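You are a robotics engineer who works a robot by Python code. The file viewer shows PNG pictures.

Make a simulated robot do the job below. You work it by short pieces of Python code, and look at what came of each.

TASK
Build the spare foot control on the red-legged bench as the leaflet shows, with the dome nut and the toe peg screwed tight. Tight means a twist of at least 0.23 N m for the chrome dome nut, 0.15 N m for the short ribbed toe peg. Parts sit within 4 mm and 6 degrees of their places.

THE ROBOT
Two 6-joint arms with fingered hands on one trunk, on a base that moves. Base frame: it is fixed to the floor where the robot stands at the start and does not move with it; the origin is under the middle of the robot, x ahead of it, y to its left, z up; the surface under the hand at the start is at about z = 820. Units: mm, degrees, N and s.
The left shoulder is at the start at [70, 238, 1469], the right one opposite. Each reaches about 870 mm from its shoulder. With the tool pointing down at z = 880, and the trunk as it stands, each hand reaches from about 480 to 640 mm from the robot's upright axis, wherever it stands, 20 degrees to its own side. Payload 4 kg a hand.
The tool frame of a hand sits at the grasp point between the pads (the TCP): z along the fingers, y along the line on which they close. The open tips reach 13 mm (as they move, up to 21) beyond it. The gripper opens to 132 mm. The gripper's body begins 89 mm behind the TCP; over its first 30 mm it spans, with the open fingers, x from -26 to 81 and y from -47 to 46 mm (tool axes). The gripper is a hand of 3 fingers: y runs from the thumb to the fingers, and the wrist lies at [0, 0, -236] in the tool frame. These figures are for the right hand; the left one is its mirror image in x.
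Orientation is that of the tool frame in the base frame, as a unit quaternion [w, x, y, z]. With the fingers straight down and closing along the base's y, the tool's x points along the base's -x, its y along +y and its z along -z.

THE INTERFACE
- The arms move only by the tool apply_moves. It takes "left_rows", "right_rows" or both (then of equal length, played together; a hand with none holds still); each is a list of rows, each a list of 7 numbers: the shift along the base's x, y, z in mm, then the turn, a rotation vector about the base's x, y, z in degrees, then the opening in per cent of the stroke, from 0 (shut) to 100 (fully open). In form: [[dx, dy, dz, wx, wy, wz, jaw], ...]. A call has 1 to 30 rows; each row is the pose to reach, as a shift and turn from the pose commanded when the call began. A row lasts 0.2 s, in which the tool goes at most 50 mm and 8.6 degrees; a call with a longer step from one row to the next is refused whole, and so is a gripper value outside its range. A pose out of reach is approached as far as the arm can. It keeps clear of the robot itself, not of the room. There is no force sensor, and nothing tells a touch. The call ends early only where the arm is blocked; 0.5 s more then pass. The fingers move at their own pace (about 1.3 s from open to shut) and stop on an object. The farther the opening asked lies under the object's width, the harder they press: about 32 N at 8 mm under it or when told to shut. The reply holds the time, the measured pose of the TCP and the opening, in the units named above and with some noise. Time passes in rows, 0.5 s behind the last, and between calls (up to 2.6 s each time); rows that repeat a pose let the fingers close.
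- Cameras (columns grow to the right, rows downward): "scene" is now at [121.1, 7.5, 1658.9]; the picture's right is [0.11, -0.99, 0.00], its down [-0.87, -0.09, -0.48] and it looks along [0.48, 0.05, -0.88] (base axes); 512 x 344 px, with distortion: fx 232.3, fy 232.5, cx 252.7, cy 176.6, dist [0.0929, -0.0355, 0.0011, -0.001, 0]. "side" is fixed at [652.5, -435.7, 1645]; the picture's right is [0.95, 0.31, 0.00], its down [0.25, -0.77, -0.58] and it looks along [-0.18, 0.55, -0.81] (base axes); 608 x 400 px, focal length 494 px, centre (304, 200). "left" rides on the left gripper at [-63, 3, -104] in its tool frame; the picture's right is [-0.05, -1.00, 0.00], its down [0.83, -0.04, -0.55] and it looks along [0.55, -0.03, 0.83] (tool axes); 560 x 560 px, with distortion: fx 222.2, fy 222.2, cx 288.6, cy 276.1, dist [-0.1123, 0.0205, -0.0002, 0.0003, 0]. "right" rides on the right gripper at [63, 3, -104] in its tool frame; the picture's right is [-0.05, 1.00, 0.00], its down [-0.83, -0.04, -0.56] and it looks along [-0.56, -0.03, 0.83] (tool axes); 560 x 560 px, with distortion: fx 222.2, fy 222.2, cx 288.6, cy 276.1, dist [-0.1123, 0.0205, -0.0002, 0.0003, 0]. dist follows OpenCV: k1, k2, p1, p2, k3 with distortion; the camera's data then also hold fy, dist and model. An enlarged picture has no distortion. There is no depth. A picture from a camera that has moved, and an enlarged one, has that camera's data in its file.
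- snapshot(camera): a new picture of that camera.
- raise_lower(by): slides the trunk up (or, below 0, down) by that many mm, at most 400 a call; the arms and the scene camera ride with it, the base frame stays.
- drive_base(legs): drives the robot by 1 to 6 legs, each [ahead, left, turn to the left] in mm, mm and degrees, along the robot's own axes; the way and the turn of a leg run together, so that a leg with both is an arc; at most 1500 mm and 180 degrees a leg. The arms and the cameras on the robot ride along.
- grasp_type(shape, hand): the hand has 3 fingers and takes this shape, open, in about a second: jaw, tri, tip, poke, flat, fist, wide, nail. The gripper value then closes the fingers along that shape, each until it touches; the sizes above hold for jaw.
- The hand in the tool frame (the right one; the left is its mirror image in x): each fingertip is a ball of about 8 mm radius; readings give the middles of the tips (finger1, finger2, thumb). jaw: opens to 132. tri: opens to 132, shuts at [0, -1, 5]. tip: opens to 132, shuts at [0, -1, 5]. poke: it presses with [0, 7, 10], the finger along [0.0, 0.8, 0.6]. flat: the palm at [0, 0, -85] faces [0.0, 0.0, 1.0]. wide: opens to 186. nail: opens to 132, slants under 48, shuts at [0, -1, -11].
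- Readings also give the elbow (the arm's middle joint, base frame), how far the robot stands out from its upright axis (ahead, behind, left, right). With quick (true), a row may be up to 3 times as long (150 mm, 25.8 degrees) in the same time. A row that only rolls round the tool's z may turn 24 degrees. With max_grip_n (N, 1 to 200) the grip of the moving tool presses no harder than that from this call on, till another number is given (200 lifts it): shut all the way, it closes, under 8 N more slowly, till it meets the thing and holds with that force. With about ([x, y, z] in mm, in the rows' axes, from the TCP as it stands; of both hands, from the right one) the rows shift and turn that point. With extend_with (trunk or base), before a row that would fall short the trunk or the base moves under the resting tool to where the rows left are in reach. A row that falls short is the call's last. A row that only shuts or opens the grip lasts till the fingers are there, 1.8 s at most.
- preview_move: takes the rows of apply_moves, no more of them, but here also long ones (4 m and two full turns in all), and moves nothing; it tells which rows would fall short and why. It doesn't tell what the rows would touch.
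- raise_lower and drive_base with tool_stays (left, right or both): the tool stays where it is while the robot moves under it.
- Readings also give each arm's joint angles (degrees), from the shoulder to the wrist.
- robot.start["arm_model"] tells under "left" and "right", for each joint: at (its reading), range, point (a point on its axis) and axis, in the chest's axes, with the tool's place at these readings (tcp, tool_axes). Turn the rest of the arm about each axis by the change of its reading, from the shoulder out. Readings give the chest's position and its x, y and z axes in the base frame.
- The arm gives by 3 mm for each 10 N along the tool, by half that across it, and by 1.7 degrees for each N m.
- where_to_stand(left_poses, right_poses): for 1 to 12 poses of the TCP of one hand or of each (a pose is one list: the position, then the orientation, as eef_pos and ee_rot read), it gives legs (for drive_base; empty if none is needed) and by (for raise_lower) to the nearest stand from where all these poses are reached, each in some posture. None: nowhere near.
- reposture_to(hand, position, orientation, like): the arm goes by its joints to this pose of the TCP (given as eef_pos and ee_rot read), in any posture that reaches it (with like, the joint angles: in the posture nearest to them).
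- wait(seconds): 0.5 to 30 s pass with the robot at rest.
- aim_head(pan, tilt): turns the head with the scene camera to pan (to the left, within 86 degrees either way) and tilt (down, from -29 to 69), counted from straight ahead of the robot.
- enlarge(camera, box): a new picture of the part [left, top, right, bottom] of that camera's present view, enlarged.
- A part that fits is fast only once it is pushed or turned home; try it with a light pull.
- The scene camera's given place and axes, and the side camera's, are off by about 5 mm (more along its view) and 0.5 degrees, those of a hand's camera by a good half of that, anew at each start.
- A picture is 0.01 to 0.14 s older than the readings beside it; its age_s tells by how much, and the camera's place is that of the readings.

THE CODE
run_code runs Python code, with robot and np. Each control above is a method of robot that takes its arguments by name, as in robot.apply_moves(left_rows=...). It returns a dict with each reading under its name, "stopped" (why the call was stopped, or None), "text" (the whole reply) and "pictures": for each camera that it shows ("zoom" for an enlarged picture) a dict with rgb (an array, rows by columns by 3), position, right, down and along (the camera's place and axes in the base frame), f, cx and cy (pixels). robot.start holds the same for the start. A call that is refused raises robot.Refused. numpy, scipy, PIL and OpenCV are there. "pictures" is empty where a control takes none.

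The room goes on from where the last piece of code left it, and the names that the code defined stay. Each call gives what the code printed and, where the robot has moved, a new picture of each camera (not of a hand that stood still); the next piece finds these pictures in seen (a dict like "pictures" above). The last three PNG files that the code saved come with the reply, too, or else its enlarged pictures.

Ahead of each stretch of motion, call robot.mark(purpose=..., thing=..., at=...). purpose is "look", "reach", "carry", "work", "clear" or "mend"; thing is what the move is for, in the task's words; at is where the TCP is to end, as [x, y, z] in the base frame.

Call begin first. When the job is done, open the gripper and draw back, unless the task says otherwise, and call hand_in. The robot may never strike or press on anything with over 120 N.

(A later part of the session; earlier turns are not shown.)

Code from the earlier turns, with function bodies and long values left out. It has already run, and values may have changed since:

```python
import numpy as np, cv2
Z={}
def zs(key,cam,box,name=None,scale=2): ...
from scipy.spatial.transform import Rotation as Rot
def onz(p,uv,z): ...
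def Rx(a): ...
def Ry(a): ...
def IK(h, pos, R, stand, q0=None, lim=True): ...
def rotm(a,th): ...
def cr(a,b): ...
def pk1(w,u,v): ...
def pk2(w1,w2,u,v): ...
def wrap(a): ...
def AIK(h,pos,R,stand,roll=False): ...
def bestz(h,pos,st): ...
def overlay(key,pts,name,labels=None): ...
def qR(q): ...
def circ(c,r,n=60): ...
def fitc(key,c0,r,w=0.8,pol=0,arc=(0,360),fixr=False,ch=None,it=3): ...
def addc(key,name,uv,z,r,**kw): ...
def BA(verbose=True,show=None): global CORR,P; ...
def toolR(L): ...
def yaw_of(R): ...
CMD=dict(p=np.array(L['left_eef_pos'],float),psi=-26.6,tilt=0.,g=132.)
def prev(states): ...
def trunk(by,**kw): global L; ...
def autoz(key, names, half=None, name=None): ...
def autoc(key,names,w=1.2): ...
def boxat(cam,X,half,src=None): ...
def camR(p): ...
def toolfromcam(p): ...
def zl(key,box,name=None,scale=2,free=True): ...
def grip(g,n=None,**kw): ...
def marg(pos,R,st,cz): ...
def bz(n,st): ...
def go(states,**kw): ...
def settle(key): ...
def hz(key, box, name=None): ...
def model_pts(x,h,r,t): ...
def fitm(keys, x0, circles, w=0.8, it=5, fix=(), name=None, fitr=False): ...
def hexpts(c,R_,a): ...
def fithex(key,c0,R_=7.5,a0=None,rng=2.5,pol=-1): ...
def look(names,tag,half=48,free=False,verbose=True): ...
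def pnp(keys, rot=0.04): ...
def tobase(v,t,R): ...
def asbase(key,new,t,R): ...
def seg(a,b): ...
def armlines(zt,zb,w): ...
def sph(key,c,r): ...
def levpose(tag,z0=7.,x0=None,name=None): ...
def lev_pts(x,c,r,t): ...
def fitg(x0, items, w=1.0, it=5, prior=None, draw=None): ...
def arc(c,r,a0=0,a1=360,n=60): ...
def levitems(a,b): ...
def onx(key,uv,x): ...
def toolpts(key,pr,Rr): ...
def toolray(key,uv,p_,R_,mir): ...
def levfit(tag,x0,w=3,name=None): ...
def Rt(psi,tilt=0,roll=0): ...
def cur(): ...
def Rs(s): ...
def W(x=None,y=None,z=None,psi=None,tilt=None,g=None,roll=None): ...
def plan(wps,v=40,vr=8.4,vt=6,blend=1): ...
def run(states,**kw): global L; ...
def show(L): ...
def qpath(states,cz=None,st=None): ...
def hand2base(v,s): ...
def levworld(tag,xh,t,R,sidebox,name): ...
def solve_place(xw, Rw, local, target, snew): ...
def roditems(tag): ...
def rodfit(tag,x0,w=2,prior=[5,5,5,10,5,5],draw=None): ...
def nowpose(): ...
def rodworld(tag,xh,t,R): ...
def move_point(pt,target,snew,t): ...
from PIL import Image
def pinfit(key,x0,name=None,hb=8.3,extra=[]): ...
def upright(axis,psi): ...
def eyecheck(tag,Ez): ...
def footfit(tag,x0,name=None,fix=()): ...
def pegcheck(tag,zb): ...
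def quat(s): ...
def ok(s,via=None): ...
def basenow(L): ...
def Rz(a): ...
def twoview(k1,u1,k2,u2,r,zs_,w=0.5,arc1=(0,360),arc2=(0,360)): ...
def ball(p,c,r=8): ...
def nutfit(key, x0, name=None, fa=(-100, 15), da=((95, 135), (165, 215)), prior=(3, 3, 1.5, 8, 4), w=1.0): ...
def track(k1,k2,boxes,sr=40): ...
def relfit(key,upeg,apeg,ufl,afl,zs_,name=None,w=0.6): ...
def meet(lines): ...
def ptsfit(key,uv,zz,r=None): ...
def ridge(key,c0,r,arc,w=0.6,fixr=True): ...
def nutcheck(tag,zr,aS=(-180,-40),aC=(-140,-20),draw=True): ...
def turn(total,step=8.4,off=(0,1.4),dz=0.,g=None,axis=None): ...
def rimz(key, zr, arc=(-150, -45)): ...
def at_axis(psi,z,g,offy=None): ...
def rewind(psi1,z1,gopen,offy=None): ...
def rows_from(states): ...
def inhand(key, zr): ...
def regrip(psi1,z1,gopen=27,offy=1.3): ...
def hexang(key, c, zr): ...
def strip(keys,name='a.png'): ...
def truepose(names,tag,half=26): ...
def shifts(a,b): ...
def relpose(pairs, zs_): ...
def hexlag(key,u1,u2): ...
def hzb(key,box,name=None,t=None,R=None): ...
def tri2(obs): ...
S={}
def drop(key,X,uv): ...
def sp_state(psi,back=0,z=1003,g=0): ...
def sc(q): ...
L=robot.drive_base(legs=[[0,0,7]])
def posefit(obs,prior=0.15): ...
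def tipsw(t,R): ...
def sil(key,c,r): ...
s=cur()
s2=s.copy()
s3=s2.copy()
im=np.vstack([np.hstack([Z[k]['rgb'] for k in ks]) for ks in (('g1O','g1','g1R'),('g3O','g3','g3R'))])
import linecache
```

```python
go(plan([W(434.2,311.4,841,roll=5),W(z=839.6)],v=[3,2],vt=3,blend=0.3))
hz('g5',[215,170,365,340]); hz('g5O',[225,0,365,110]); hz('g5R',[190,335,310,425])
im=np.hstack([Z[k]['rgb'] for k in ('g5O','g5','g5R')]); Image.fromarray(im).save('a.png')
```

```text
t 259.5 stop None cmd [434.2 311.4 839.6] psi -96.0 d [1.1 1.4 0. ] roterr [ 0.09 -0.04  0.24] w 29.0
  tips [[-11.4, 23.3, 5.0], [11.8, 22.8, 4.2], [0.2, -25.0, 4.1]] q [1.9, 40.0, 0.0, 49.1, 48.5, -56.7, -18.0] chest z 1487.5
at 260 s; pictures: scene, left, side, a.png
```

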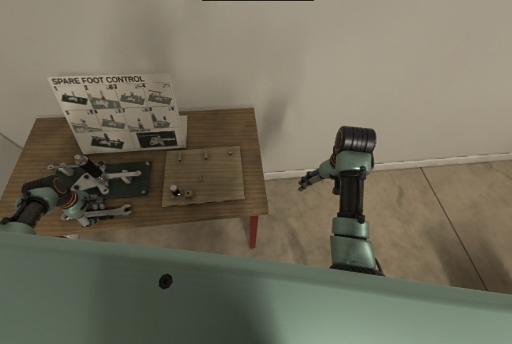

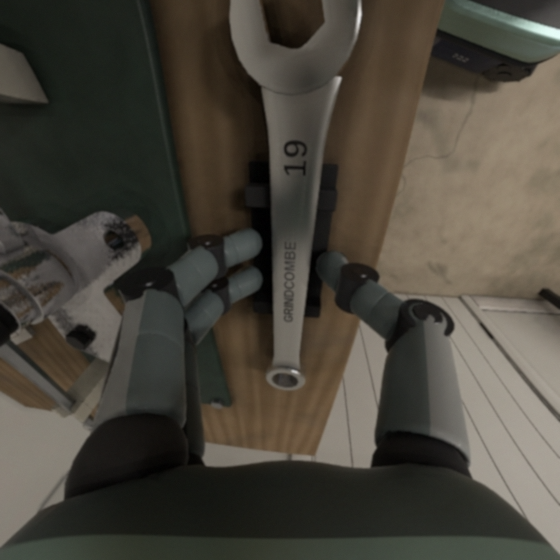

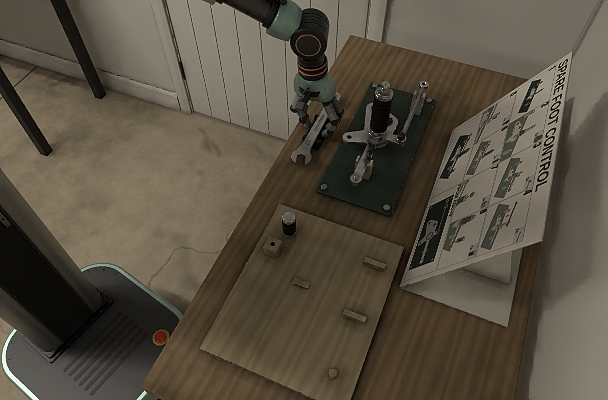

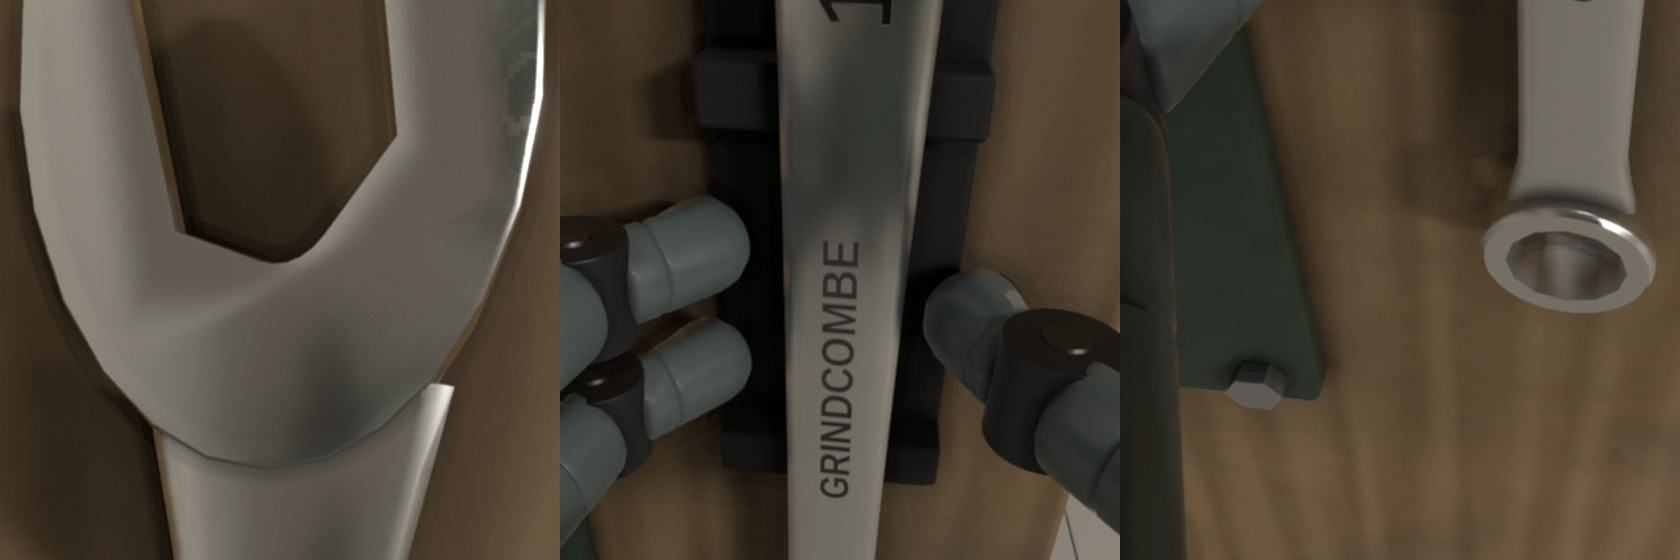

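```python
def U(x,y,i): return (2*(x-560*i),2*y)
obs=[('g5O',U(176,231,0),S['inF']),('g5O',U(397,135,0),S['inN']),('g5',U(824,241.5,1),S['txtE']),('g5',U(858,241.5,1),S['txtE2']),('g5R',U(1566,266.5,2),S['ring']),('g5R',U(1254,394,2),P['bNL'])]
tG,RG=posefit(obs); print(tG)
asbase('g5','g5w',tG,RG)
for u in [U(785,280,1),U(905,280,1)]: X=onz(Z['g5w'],u,838.5); print(Rz(96)@(X-tG))
```

```text
shift [ 1.68  0.75 -1.29] rot [ 0.26 -0.11  0.13] res [0.56 0.7  0.62 0.32 1.66 0.49]
[435.88 312.15 838.31]
[7.02 8.45 0.19]
[  8.88 -11.07   0.19]
at 260 s; pictures: none, as the robot has not moved
```

```python
s=cur(); s[0]-=0.6; s[5]=0
run([s,s],max_grip_n=20)
hz('g6',[215,170,365,340]); hz('g6O',[225,0,365,110]); hz('g6R',[190,335,310,425])
robot.mark(purpose='carry',thing='spanner',at=[445,296,1001])
go(plan([W(z=850)],v=3.5,blend=0.5))
hz('g7',[215,170,365,340]); hz('g7O',[225,0,365,110]); hz('g7R',[190,335,310,425])
im=np.vstack([np.hstack([Z[k]['rgb'] for k in ks]) for ks in (('g6O','g6','g6R'),('g7O','g7','g7R'))]); Image.fromarray(im).save('a.png')
zs('g7s','side',[280,90,350,165],'b.png')
```

```text
t 260.8 stop None cmd [433.6 311.4 839.6] psi -96.0 d [-8.6  2.6 -3.5] roterr [0.13 0.94 0.33] w 10.1
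  tips [[-12.9, 2.7, -0.2], [12.8, 2.2, 0.2], [0.0, -10.1, 1.7]] q [1.4, 39.8, 0.0, 49.0, 48.5, -57.0, -17.9] chest z 1489.0
t 262.1 stop None cmd [433.6 311.4 850. ] psi -96.0 d [ 0.3 -0.4  0.2] roterr [0.03 0.21 0.08] w 5.4
  tips [[-11.8, 4.1, 2.6], [12.0, 4.0, 1.4], [-0.4, -4.2, 0.8]] q [-0.3, 41.3, 0.0, 53.3, 49.2, -58.1, -15.6] chest z 1489.6
at 262 s; pictures: scene, left, side, a.png, b.png
```

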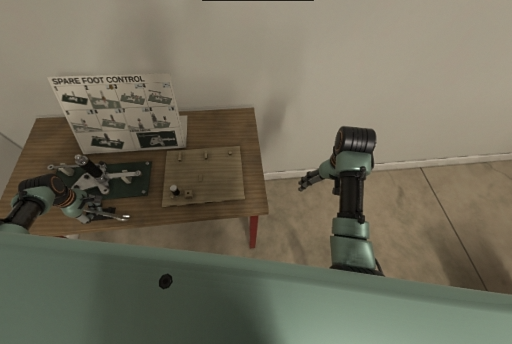

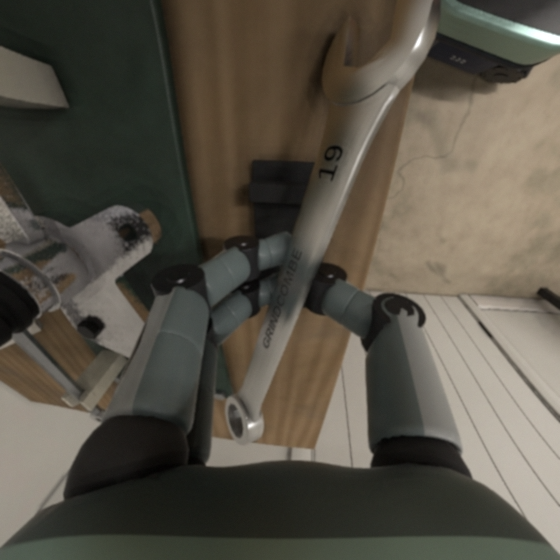

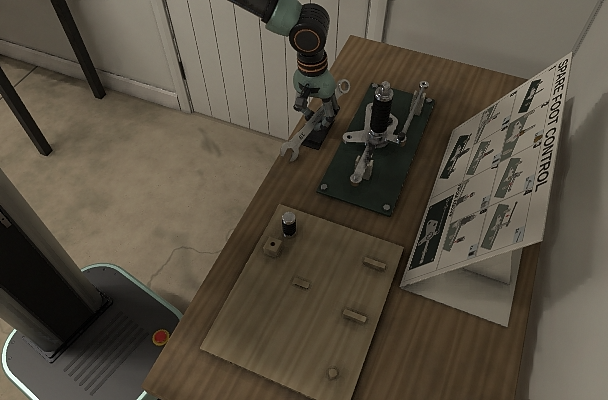

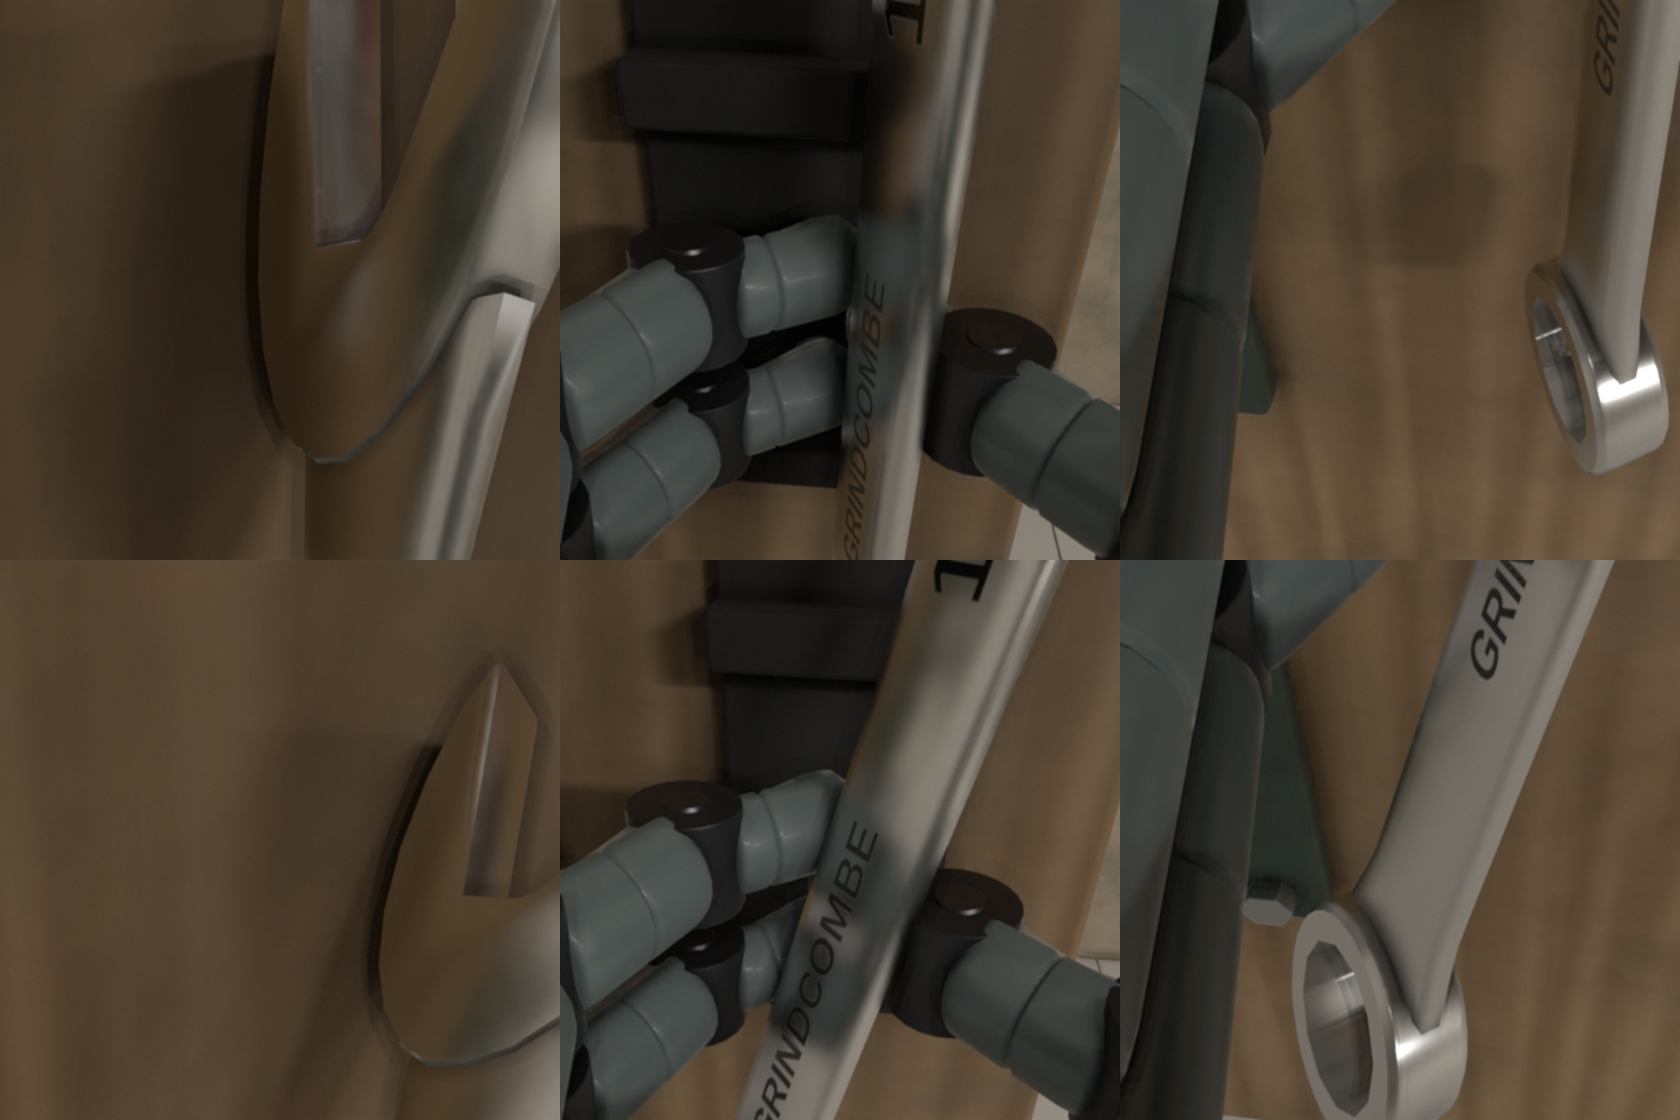

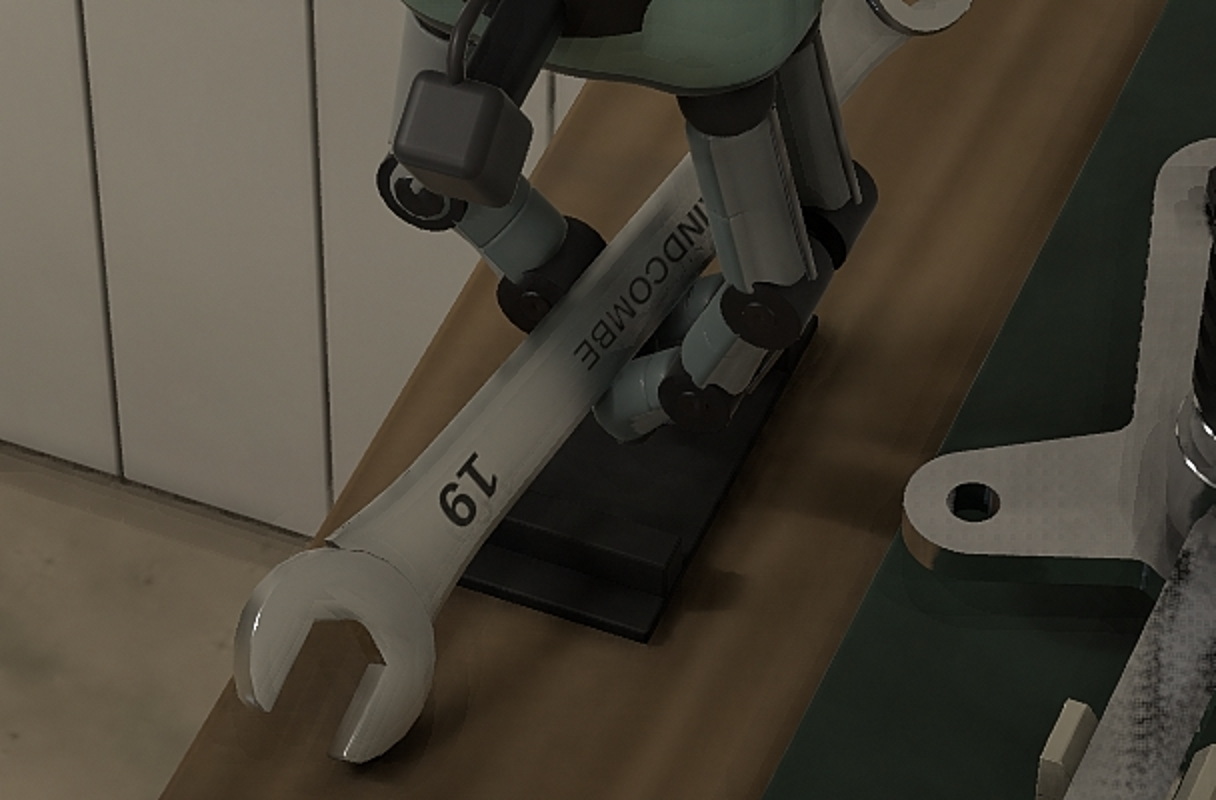

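```python
hz('m1O',[300,0,450,150],'a.png'); hz('m1R',[195,360,305,470],'b.png'); zs('m1s','side',[270,70,360,170],'c.png'); print(robot.snapshot(camera='left')['pictures']['left']['age_s'] if 0 else '')
```

```text
at 262 s; pictures: a.png, b.png, c.png
```

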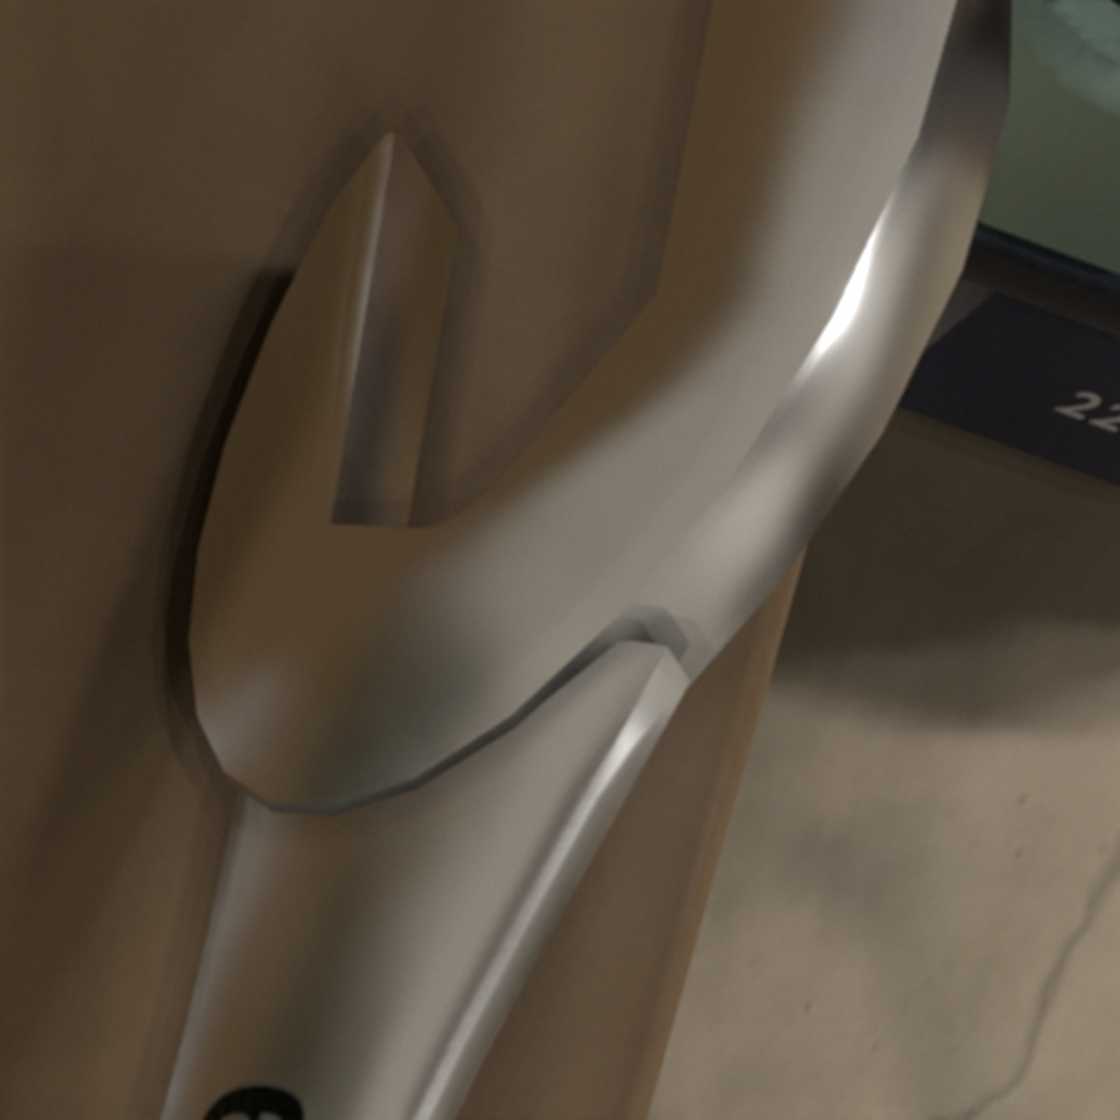

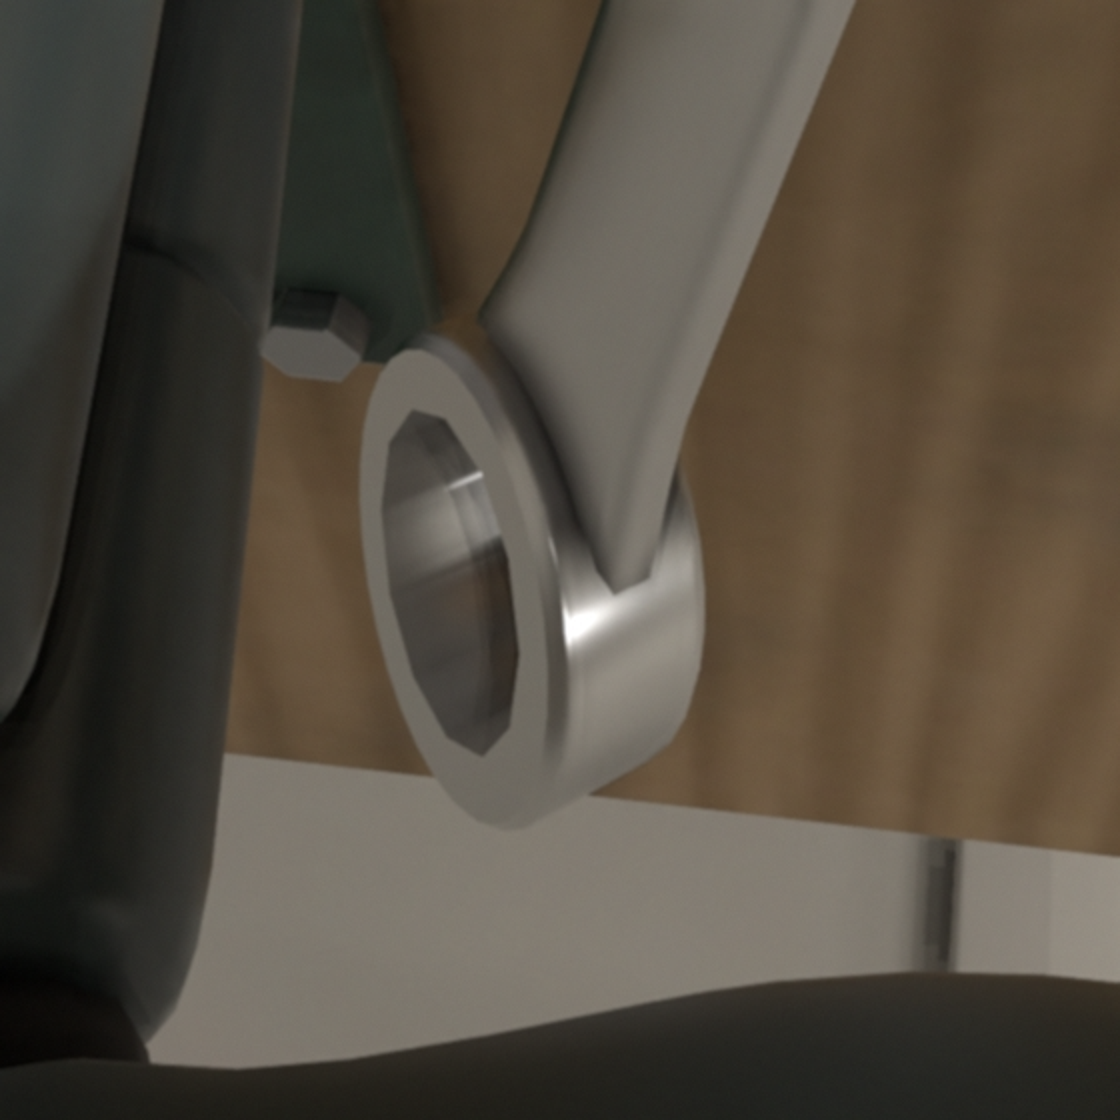

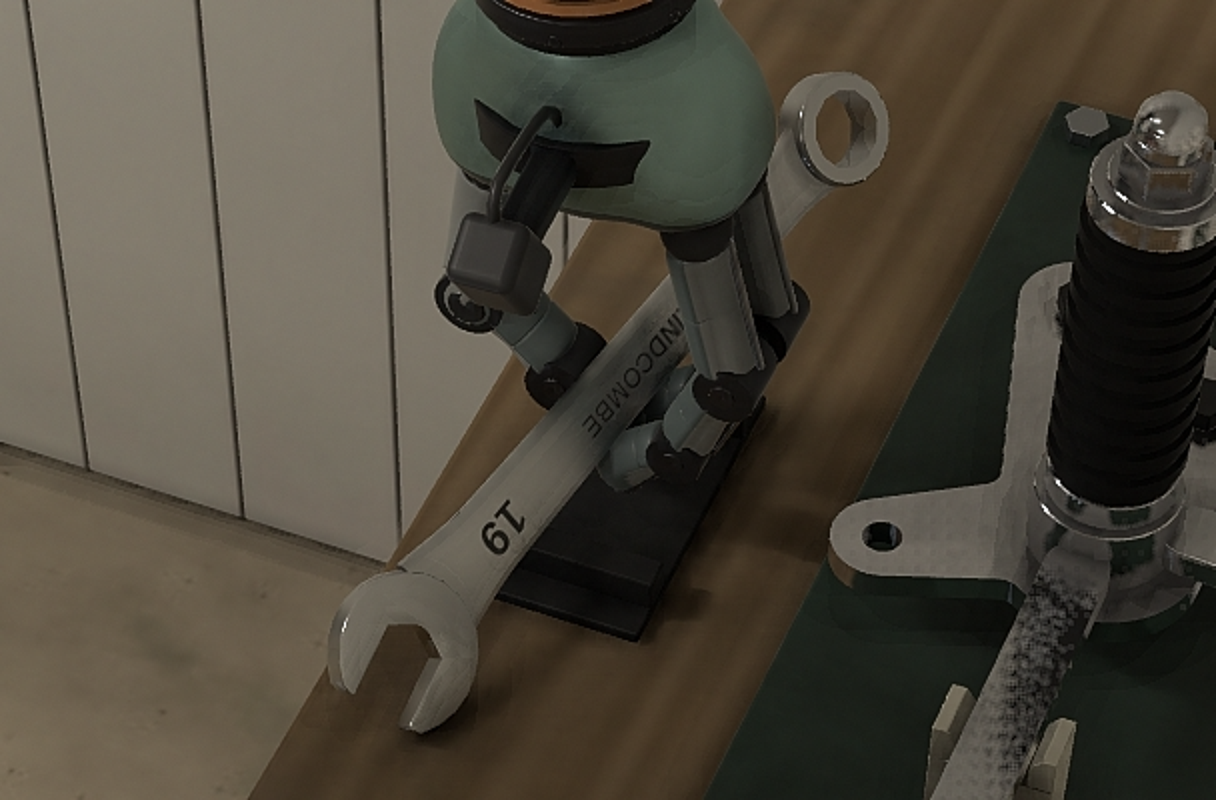

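```python
zs('m1sO','side',[270,137,316,167],'a.png'); zs('m1sR','side',[324,74,360,98],'b.png'); zs('m1c','scene',[50,180,140,240],'c.png')
```

```text
at 262 s; pictures: a.png, b.png, c.png
```

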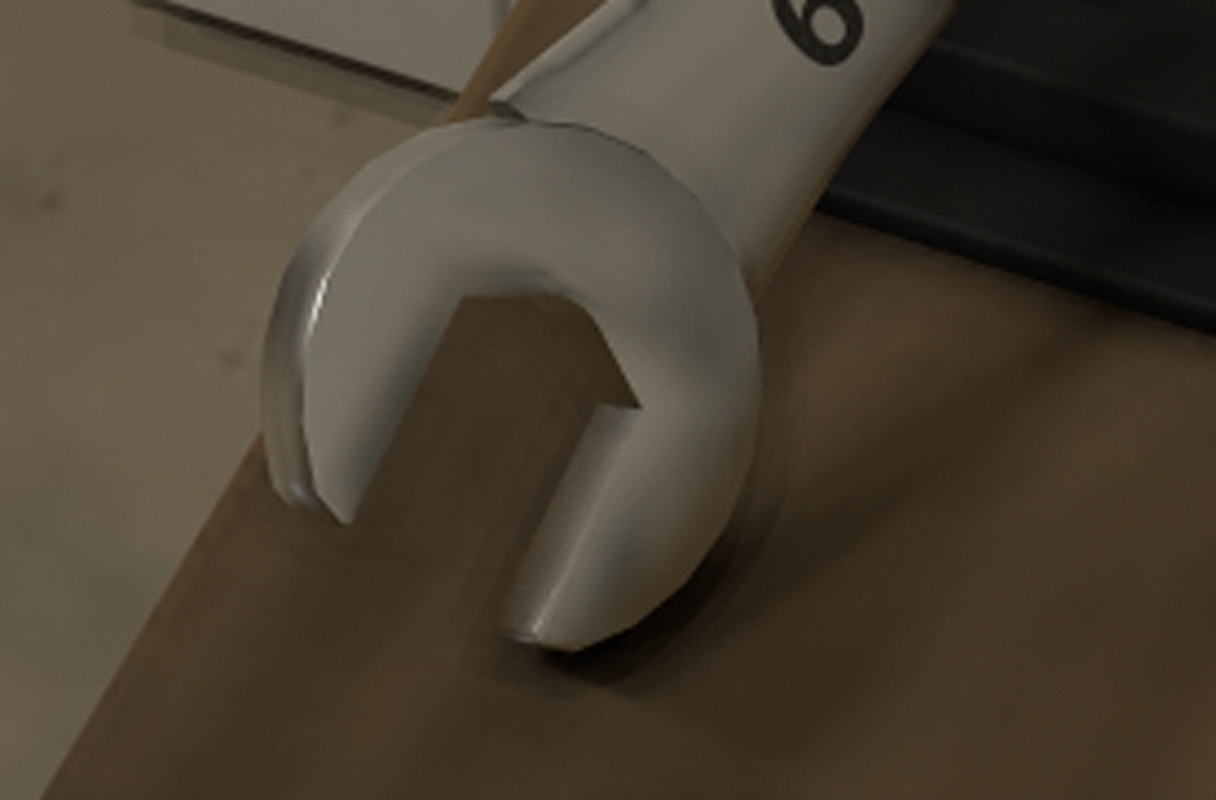

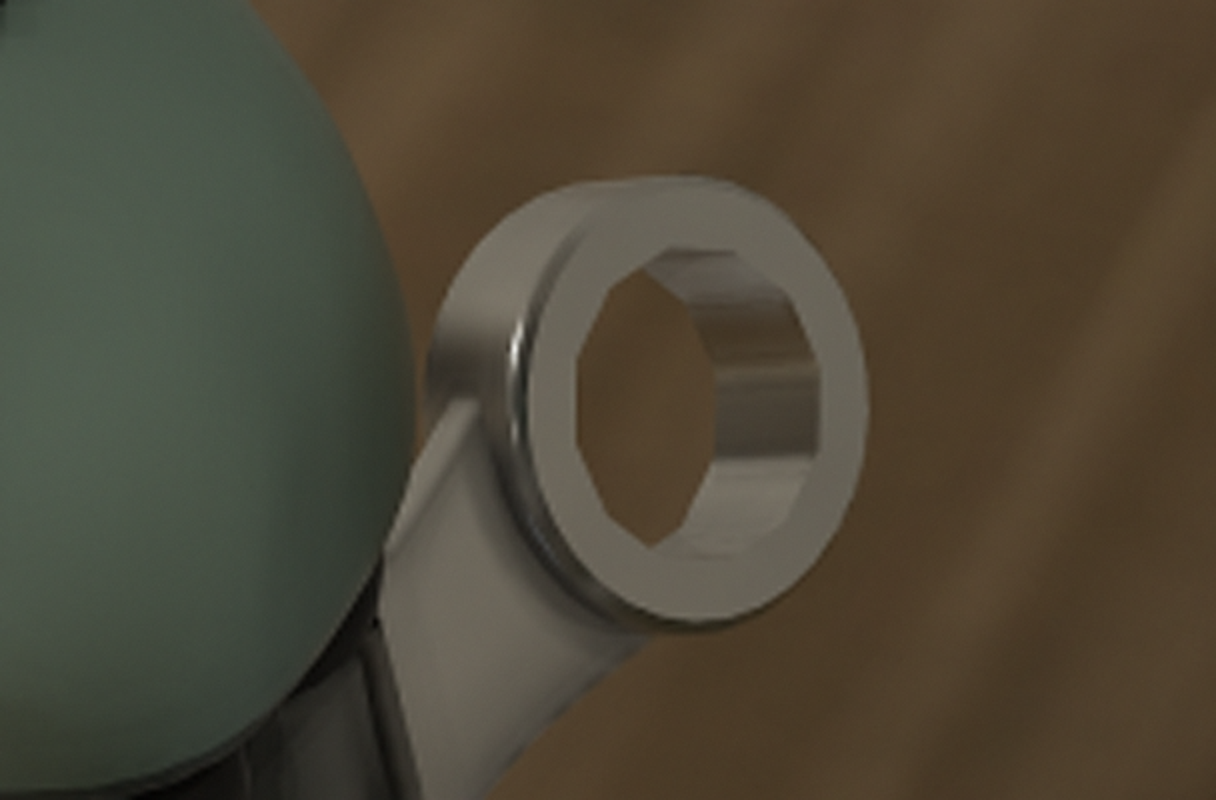

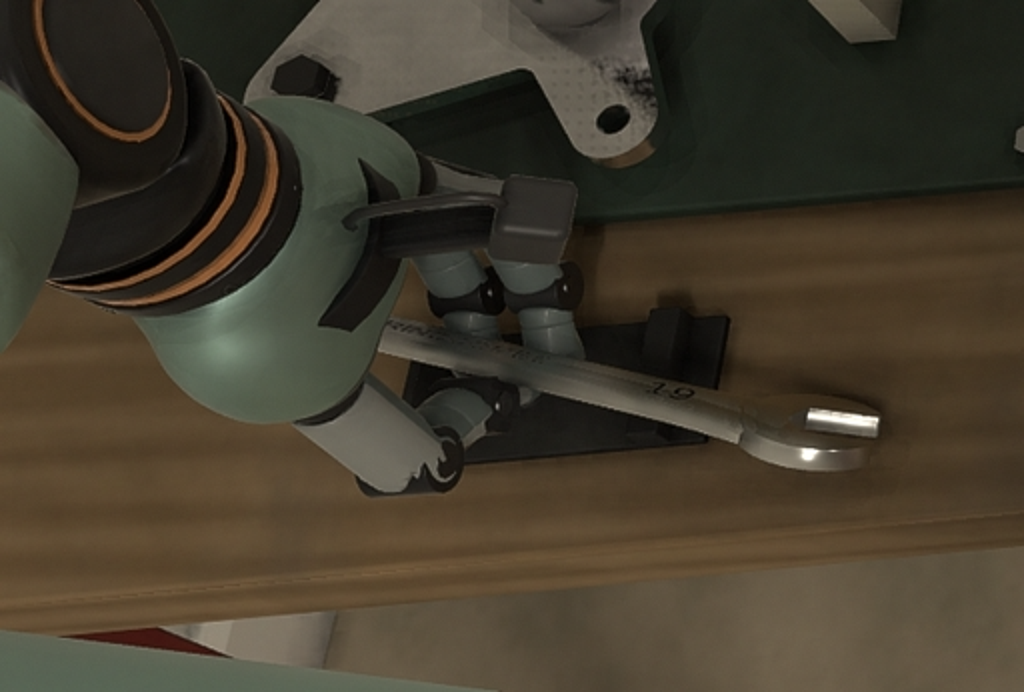

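```python
tM=CMD['p']+np.array([1.3,0.6,-1.0]); RM_=toolR(L)
for k in ('m1O','m1R','g7'): asbase(k,k+'w',tM,RM_)
M1={}
for n,o in dict(tipF=[('m1Ow',(391,131)),('m1sO',(535,641))],inF=[('m1Ow',(332,523)),('m1sO',(641,407))],inN=[('m1Ow',(657,293)),('m1sO',(463,297))],ring=[('m1Rw',(450,578)),('m1sR',(698,404))]).items():
    M1[n],e=tri2(o); print(n,M1[n],round(e,2))
def kabsch(A,B):
    a,b=A.mean(0),B.mean(0); R,_=Rot.align_vectors(B-b,A-a); R=R.as_matrix(); return R,b-R@a
ns=list(M1); Rk,tk=kabsch(np.array([S[n] for n in ns]),np.array([M1[n] for n in ns]))
print('res',[np.round(np.linalg.norm(Rk@S[n]+tk-M1[n]),2) for n in ns])
ax=Rk@(Rz(84)@[1,0,0]); nz=Rk@[0,0,1]; print('axis',ax,'az',np.degrees(np.arctan2(ax[1],ax[0])),'pitch',np.degrees(np.arcsin(ax[2])),'normal',nz,np.degrees(np.arccos(nz[2])))
for nm,X in dict(mid=[435.5,310.5,838.3],midF=[445.2,309.5,838.3],midN=[425.8,311.5,838.3],barAF=[442,275,838.3],barBF=[448.6,345,838.3],jaw=[428.5,212,838.3]).items(): print(nm,Rk@np.array(X)+tk)
print('bench edge',onz(Z['m1sO'],(40,800),820),onz(Z['m1sO'],(515,0),820),onz(Z['m1c'],(0,635),820),onz(Z['m1c'],(1024,548),820))
print('rest',onz(Z['m1c'],(730,316),824),onz(Z['m1c'],(708,440),824),onz(Z['m1s'],(640,637),821), S['baseF'])
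print(np.round(tipsw(tM,RM_),1))
```

```text
tipF [405.65 206.99 828.71] 0.12
inF [408.73 225.55 838.39] 0.17
inN [395.14 221.41 851.56] 0.09
ring [470.17 400.03 893.67] 0.17
res [np.float64(0.28), np.float64(0.23), np.float64(0.05), np.float64(0.07)]
axis [0.35 0.91 0.23] az 69.20137188678844 pitch 13.2498724930285 normal [ 0.68 -0.41  0.6 ] 53.03184116145035
mid [430.86 308.75 865.3 ]
midF [437.12 308.27 857.84]
midN [424.59 309.23 872.76]
barAF [425.42 276.72 849.57]
barBF [449.23 340.74 866.26]
jaw [398.88 218.77 840.13]
bench edge [370.02 185.48 820.  ] [378.09 280.94 820.  ] [386.86 479.21 820.  ] [356.78 164.85 820.  ]
rest [453.82 261.57 824.  ] [410.72 265.   824.  ] [452.99 263.97 821.  ] [453.01 261.22 823.75]
[[438.  299.8 846.8]
 [440.2 323.5 847.9]
 [430.8 312.  847.9]]
at 262 s; pictures: none, as the robot has not moved
```

```python
robot.mark(purpose='mend',thing='spanner',at=[435,311,843])
go(plan([W(435.0,311.4,842.5,roll=2)],v=2.0,vt=1,blend=0.5))
def rowsg(gs):
    out=[]
    for g_ in gs:
        s=cur(); s[5]=g_; s[2]+=0.0; out.append(s)
    return out
run(rowsg([8,11.5]))
zs('m2s','side',[270,70,360,170],'a.png')
```

```text
t 263.6 stop None cmd [435.  311.4 842.5] psi -96.0 d [ 1.  -0.6 -0.3] roterr [ 0.1  -0.11  0.  ] w 0.0
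  tips [[-11.7, 2.1, 1.8], [11.7, 2.6, 1.5], [0.3, -2.7, 1.2]] q [4.6, 39.6, 0.0, 47.2, 46.5, -60.2, -18.2] chest z 1489.3
t 265.3 stop None cmd [435.  311.4 842.5] psi -96.0 d [ 1.2 -0.2  0.1] roterr [ 0.1  -0.11  0.  ] w 12.3
  tips [[-11.9, 8.6, 3.1], [11.6, 8.9, 2.6], [0.1, -10.4, 1.1]] q [4.6, 39.6, 0.0, 47.2, 46.5, -60.3, -18.3] chest z 1489.3
at 265 s; pictures: scene, left, side, a.png
```

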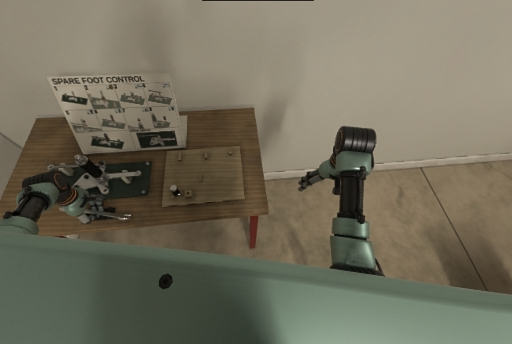

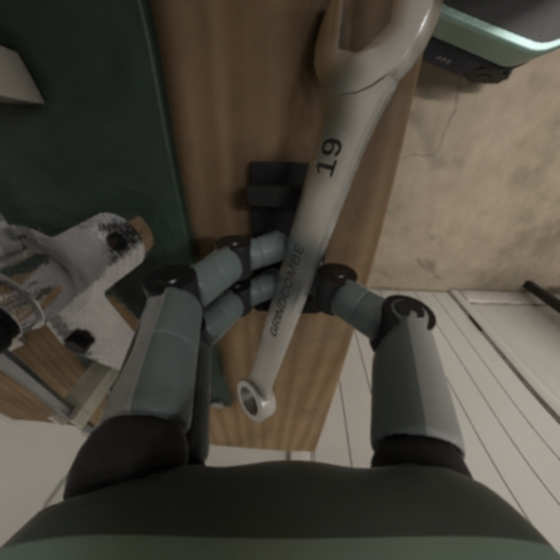

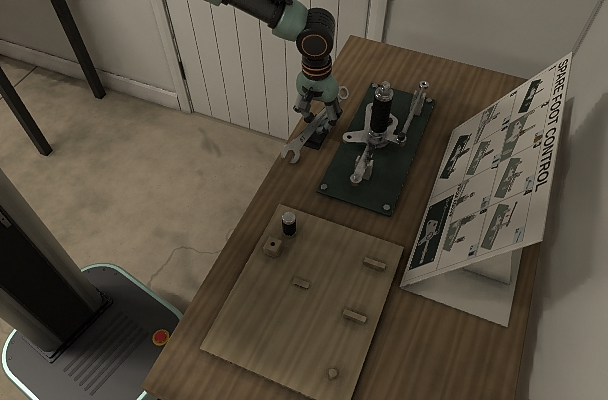

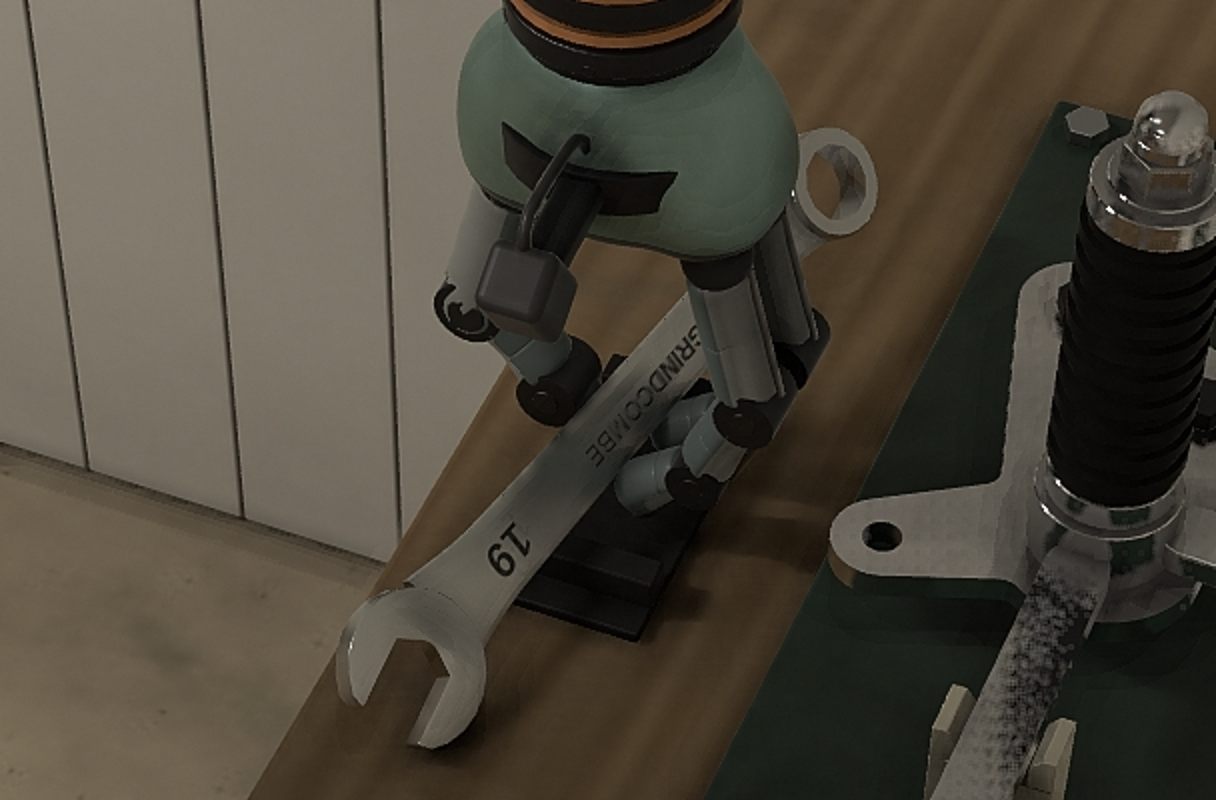

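```python
run(rowsg([15,18.5,22]))
zs('m3s','side',[270,70,360,170],'a.png')
```

```text
t 266.6 stop None cmd [435.  311.4 842.5] psi -96.0 d [ 1.3 -0.4 -0.4] roterr [ 0.18 -0.2   0.  ] w 26.3
  tips [[-12.4, 19.7, 5.4], [11.8, 18.9, 5.6], [-0.6, -24.7, 4.5]] q [4.8, 39.5, 0.0, 46.9, 46.4, -60.2, -18.4] chest z 1489.3
at 267 s; pictures: scene, left, side, a.png
```

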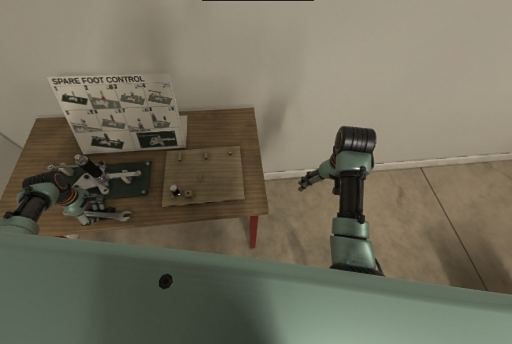

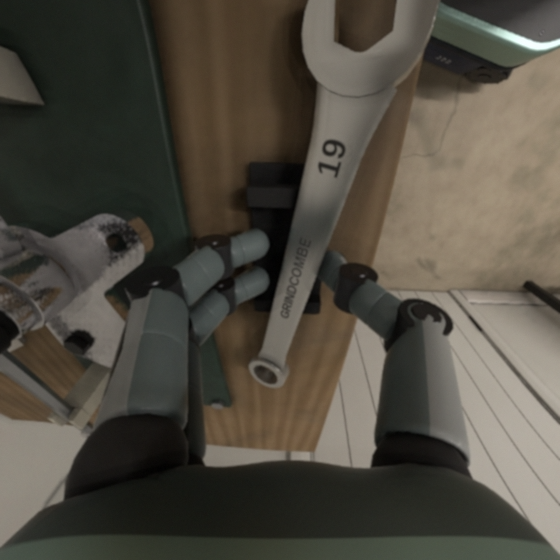

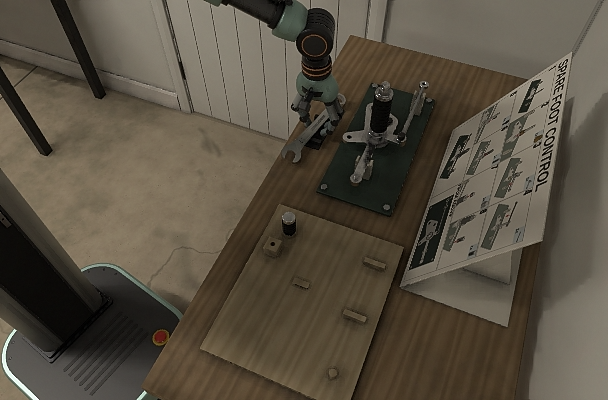

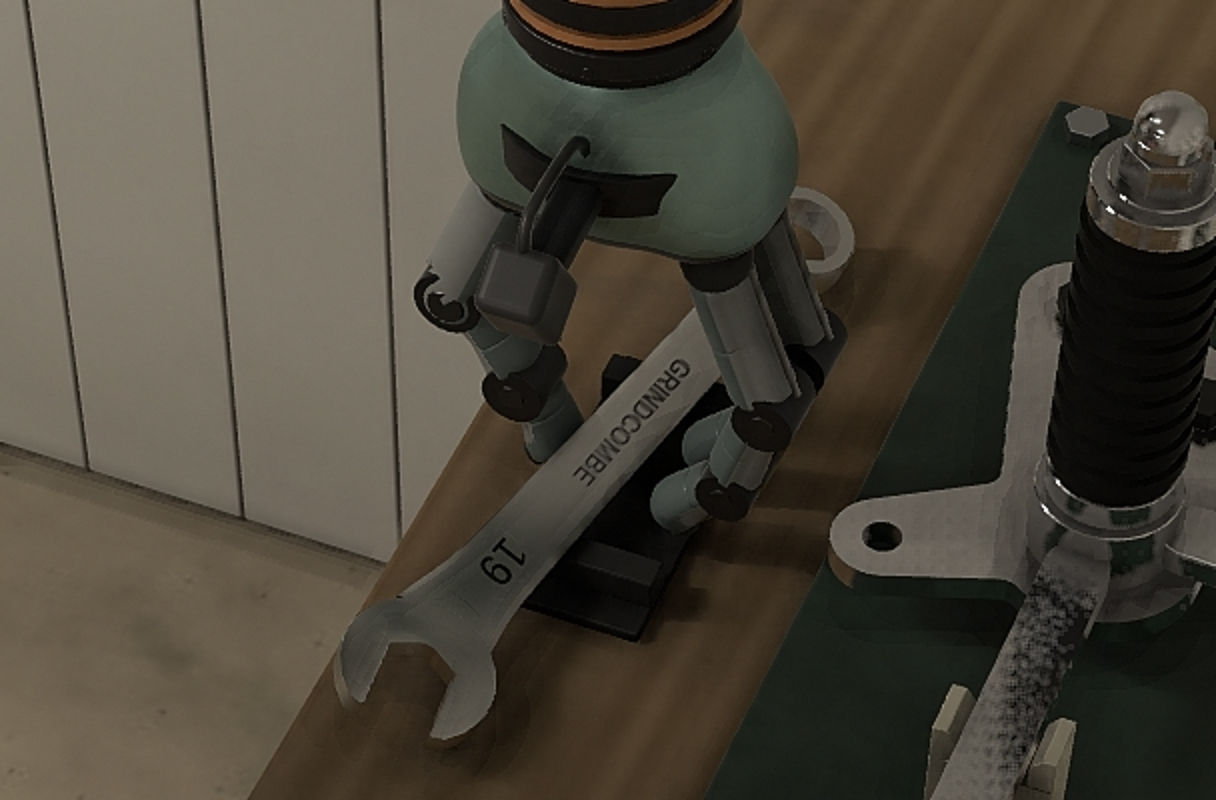

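```python
run(rowsg([26,30,34,38]))
zs('m4s','side',[270,70,360,170],'a.png'); hz('m4',[215,170,365,340],'b.png')
```

```text
t 268.7 stop None cmd [435.  311.4 842.5] psi -96.0 d [ 1.4 -0.5 -0.3] roterr [ 0.1  -0.11  0.  ] w 39.2
  tips [[-12.2, 27.0, 4.8], [12.0, 27.0, 5.5], [-0.4, -27.5, 3.9]] q [4.8, 39.6, 0.0, 46.9, 46.4, -60.2, -18.4] chest z 1489.3
at 269 s; pictures: scene, left, side, a.png, b.png
```

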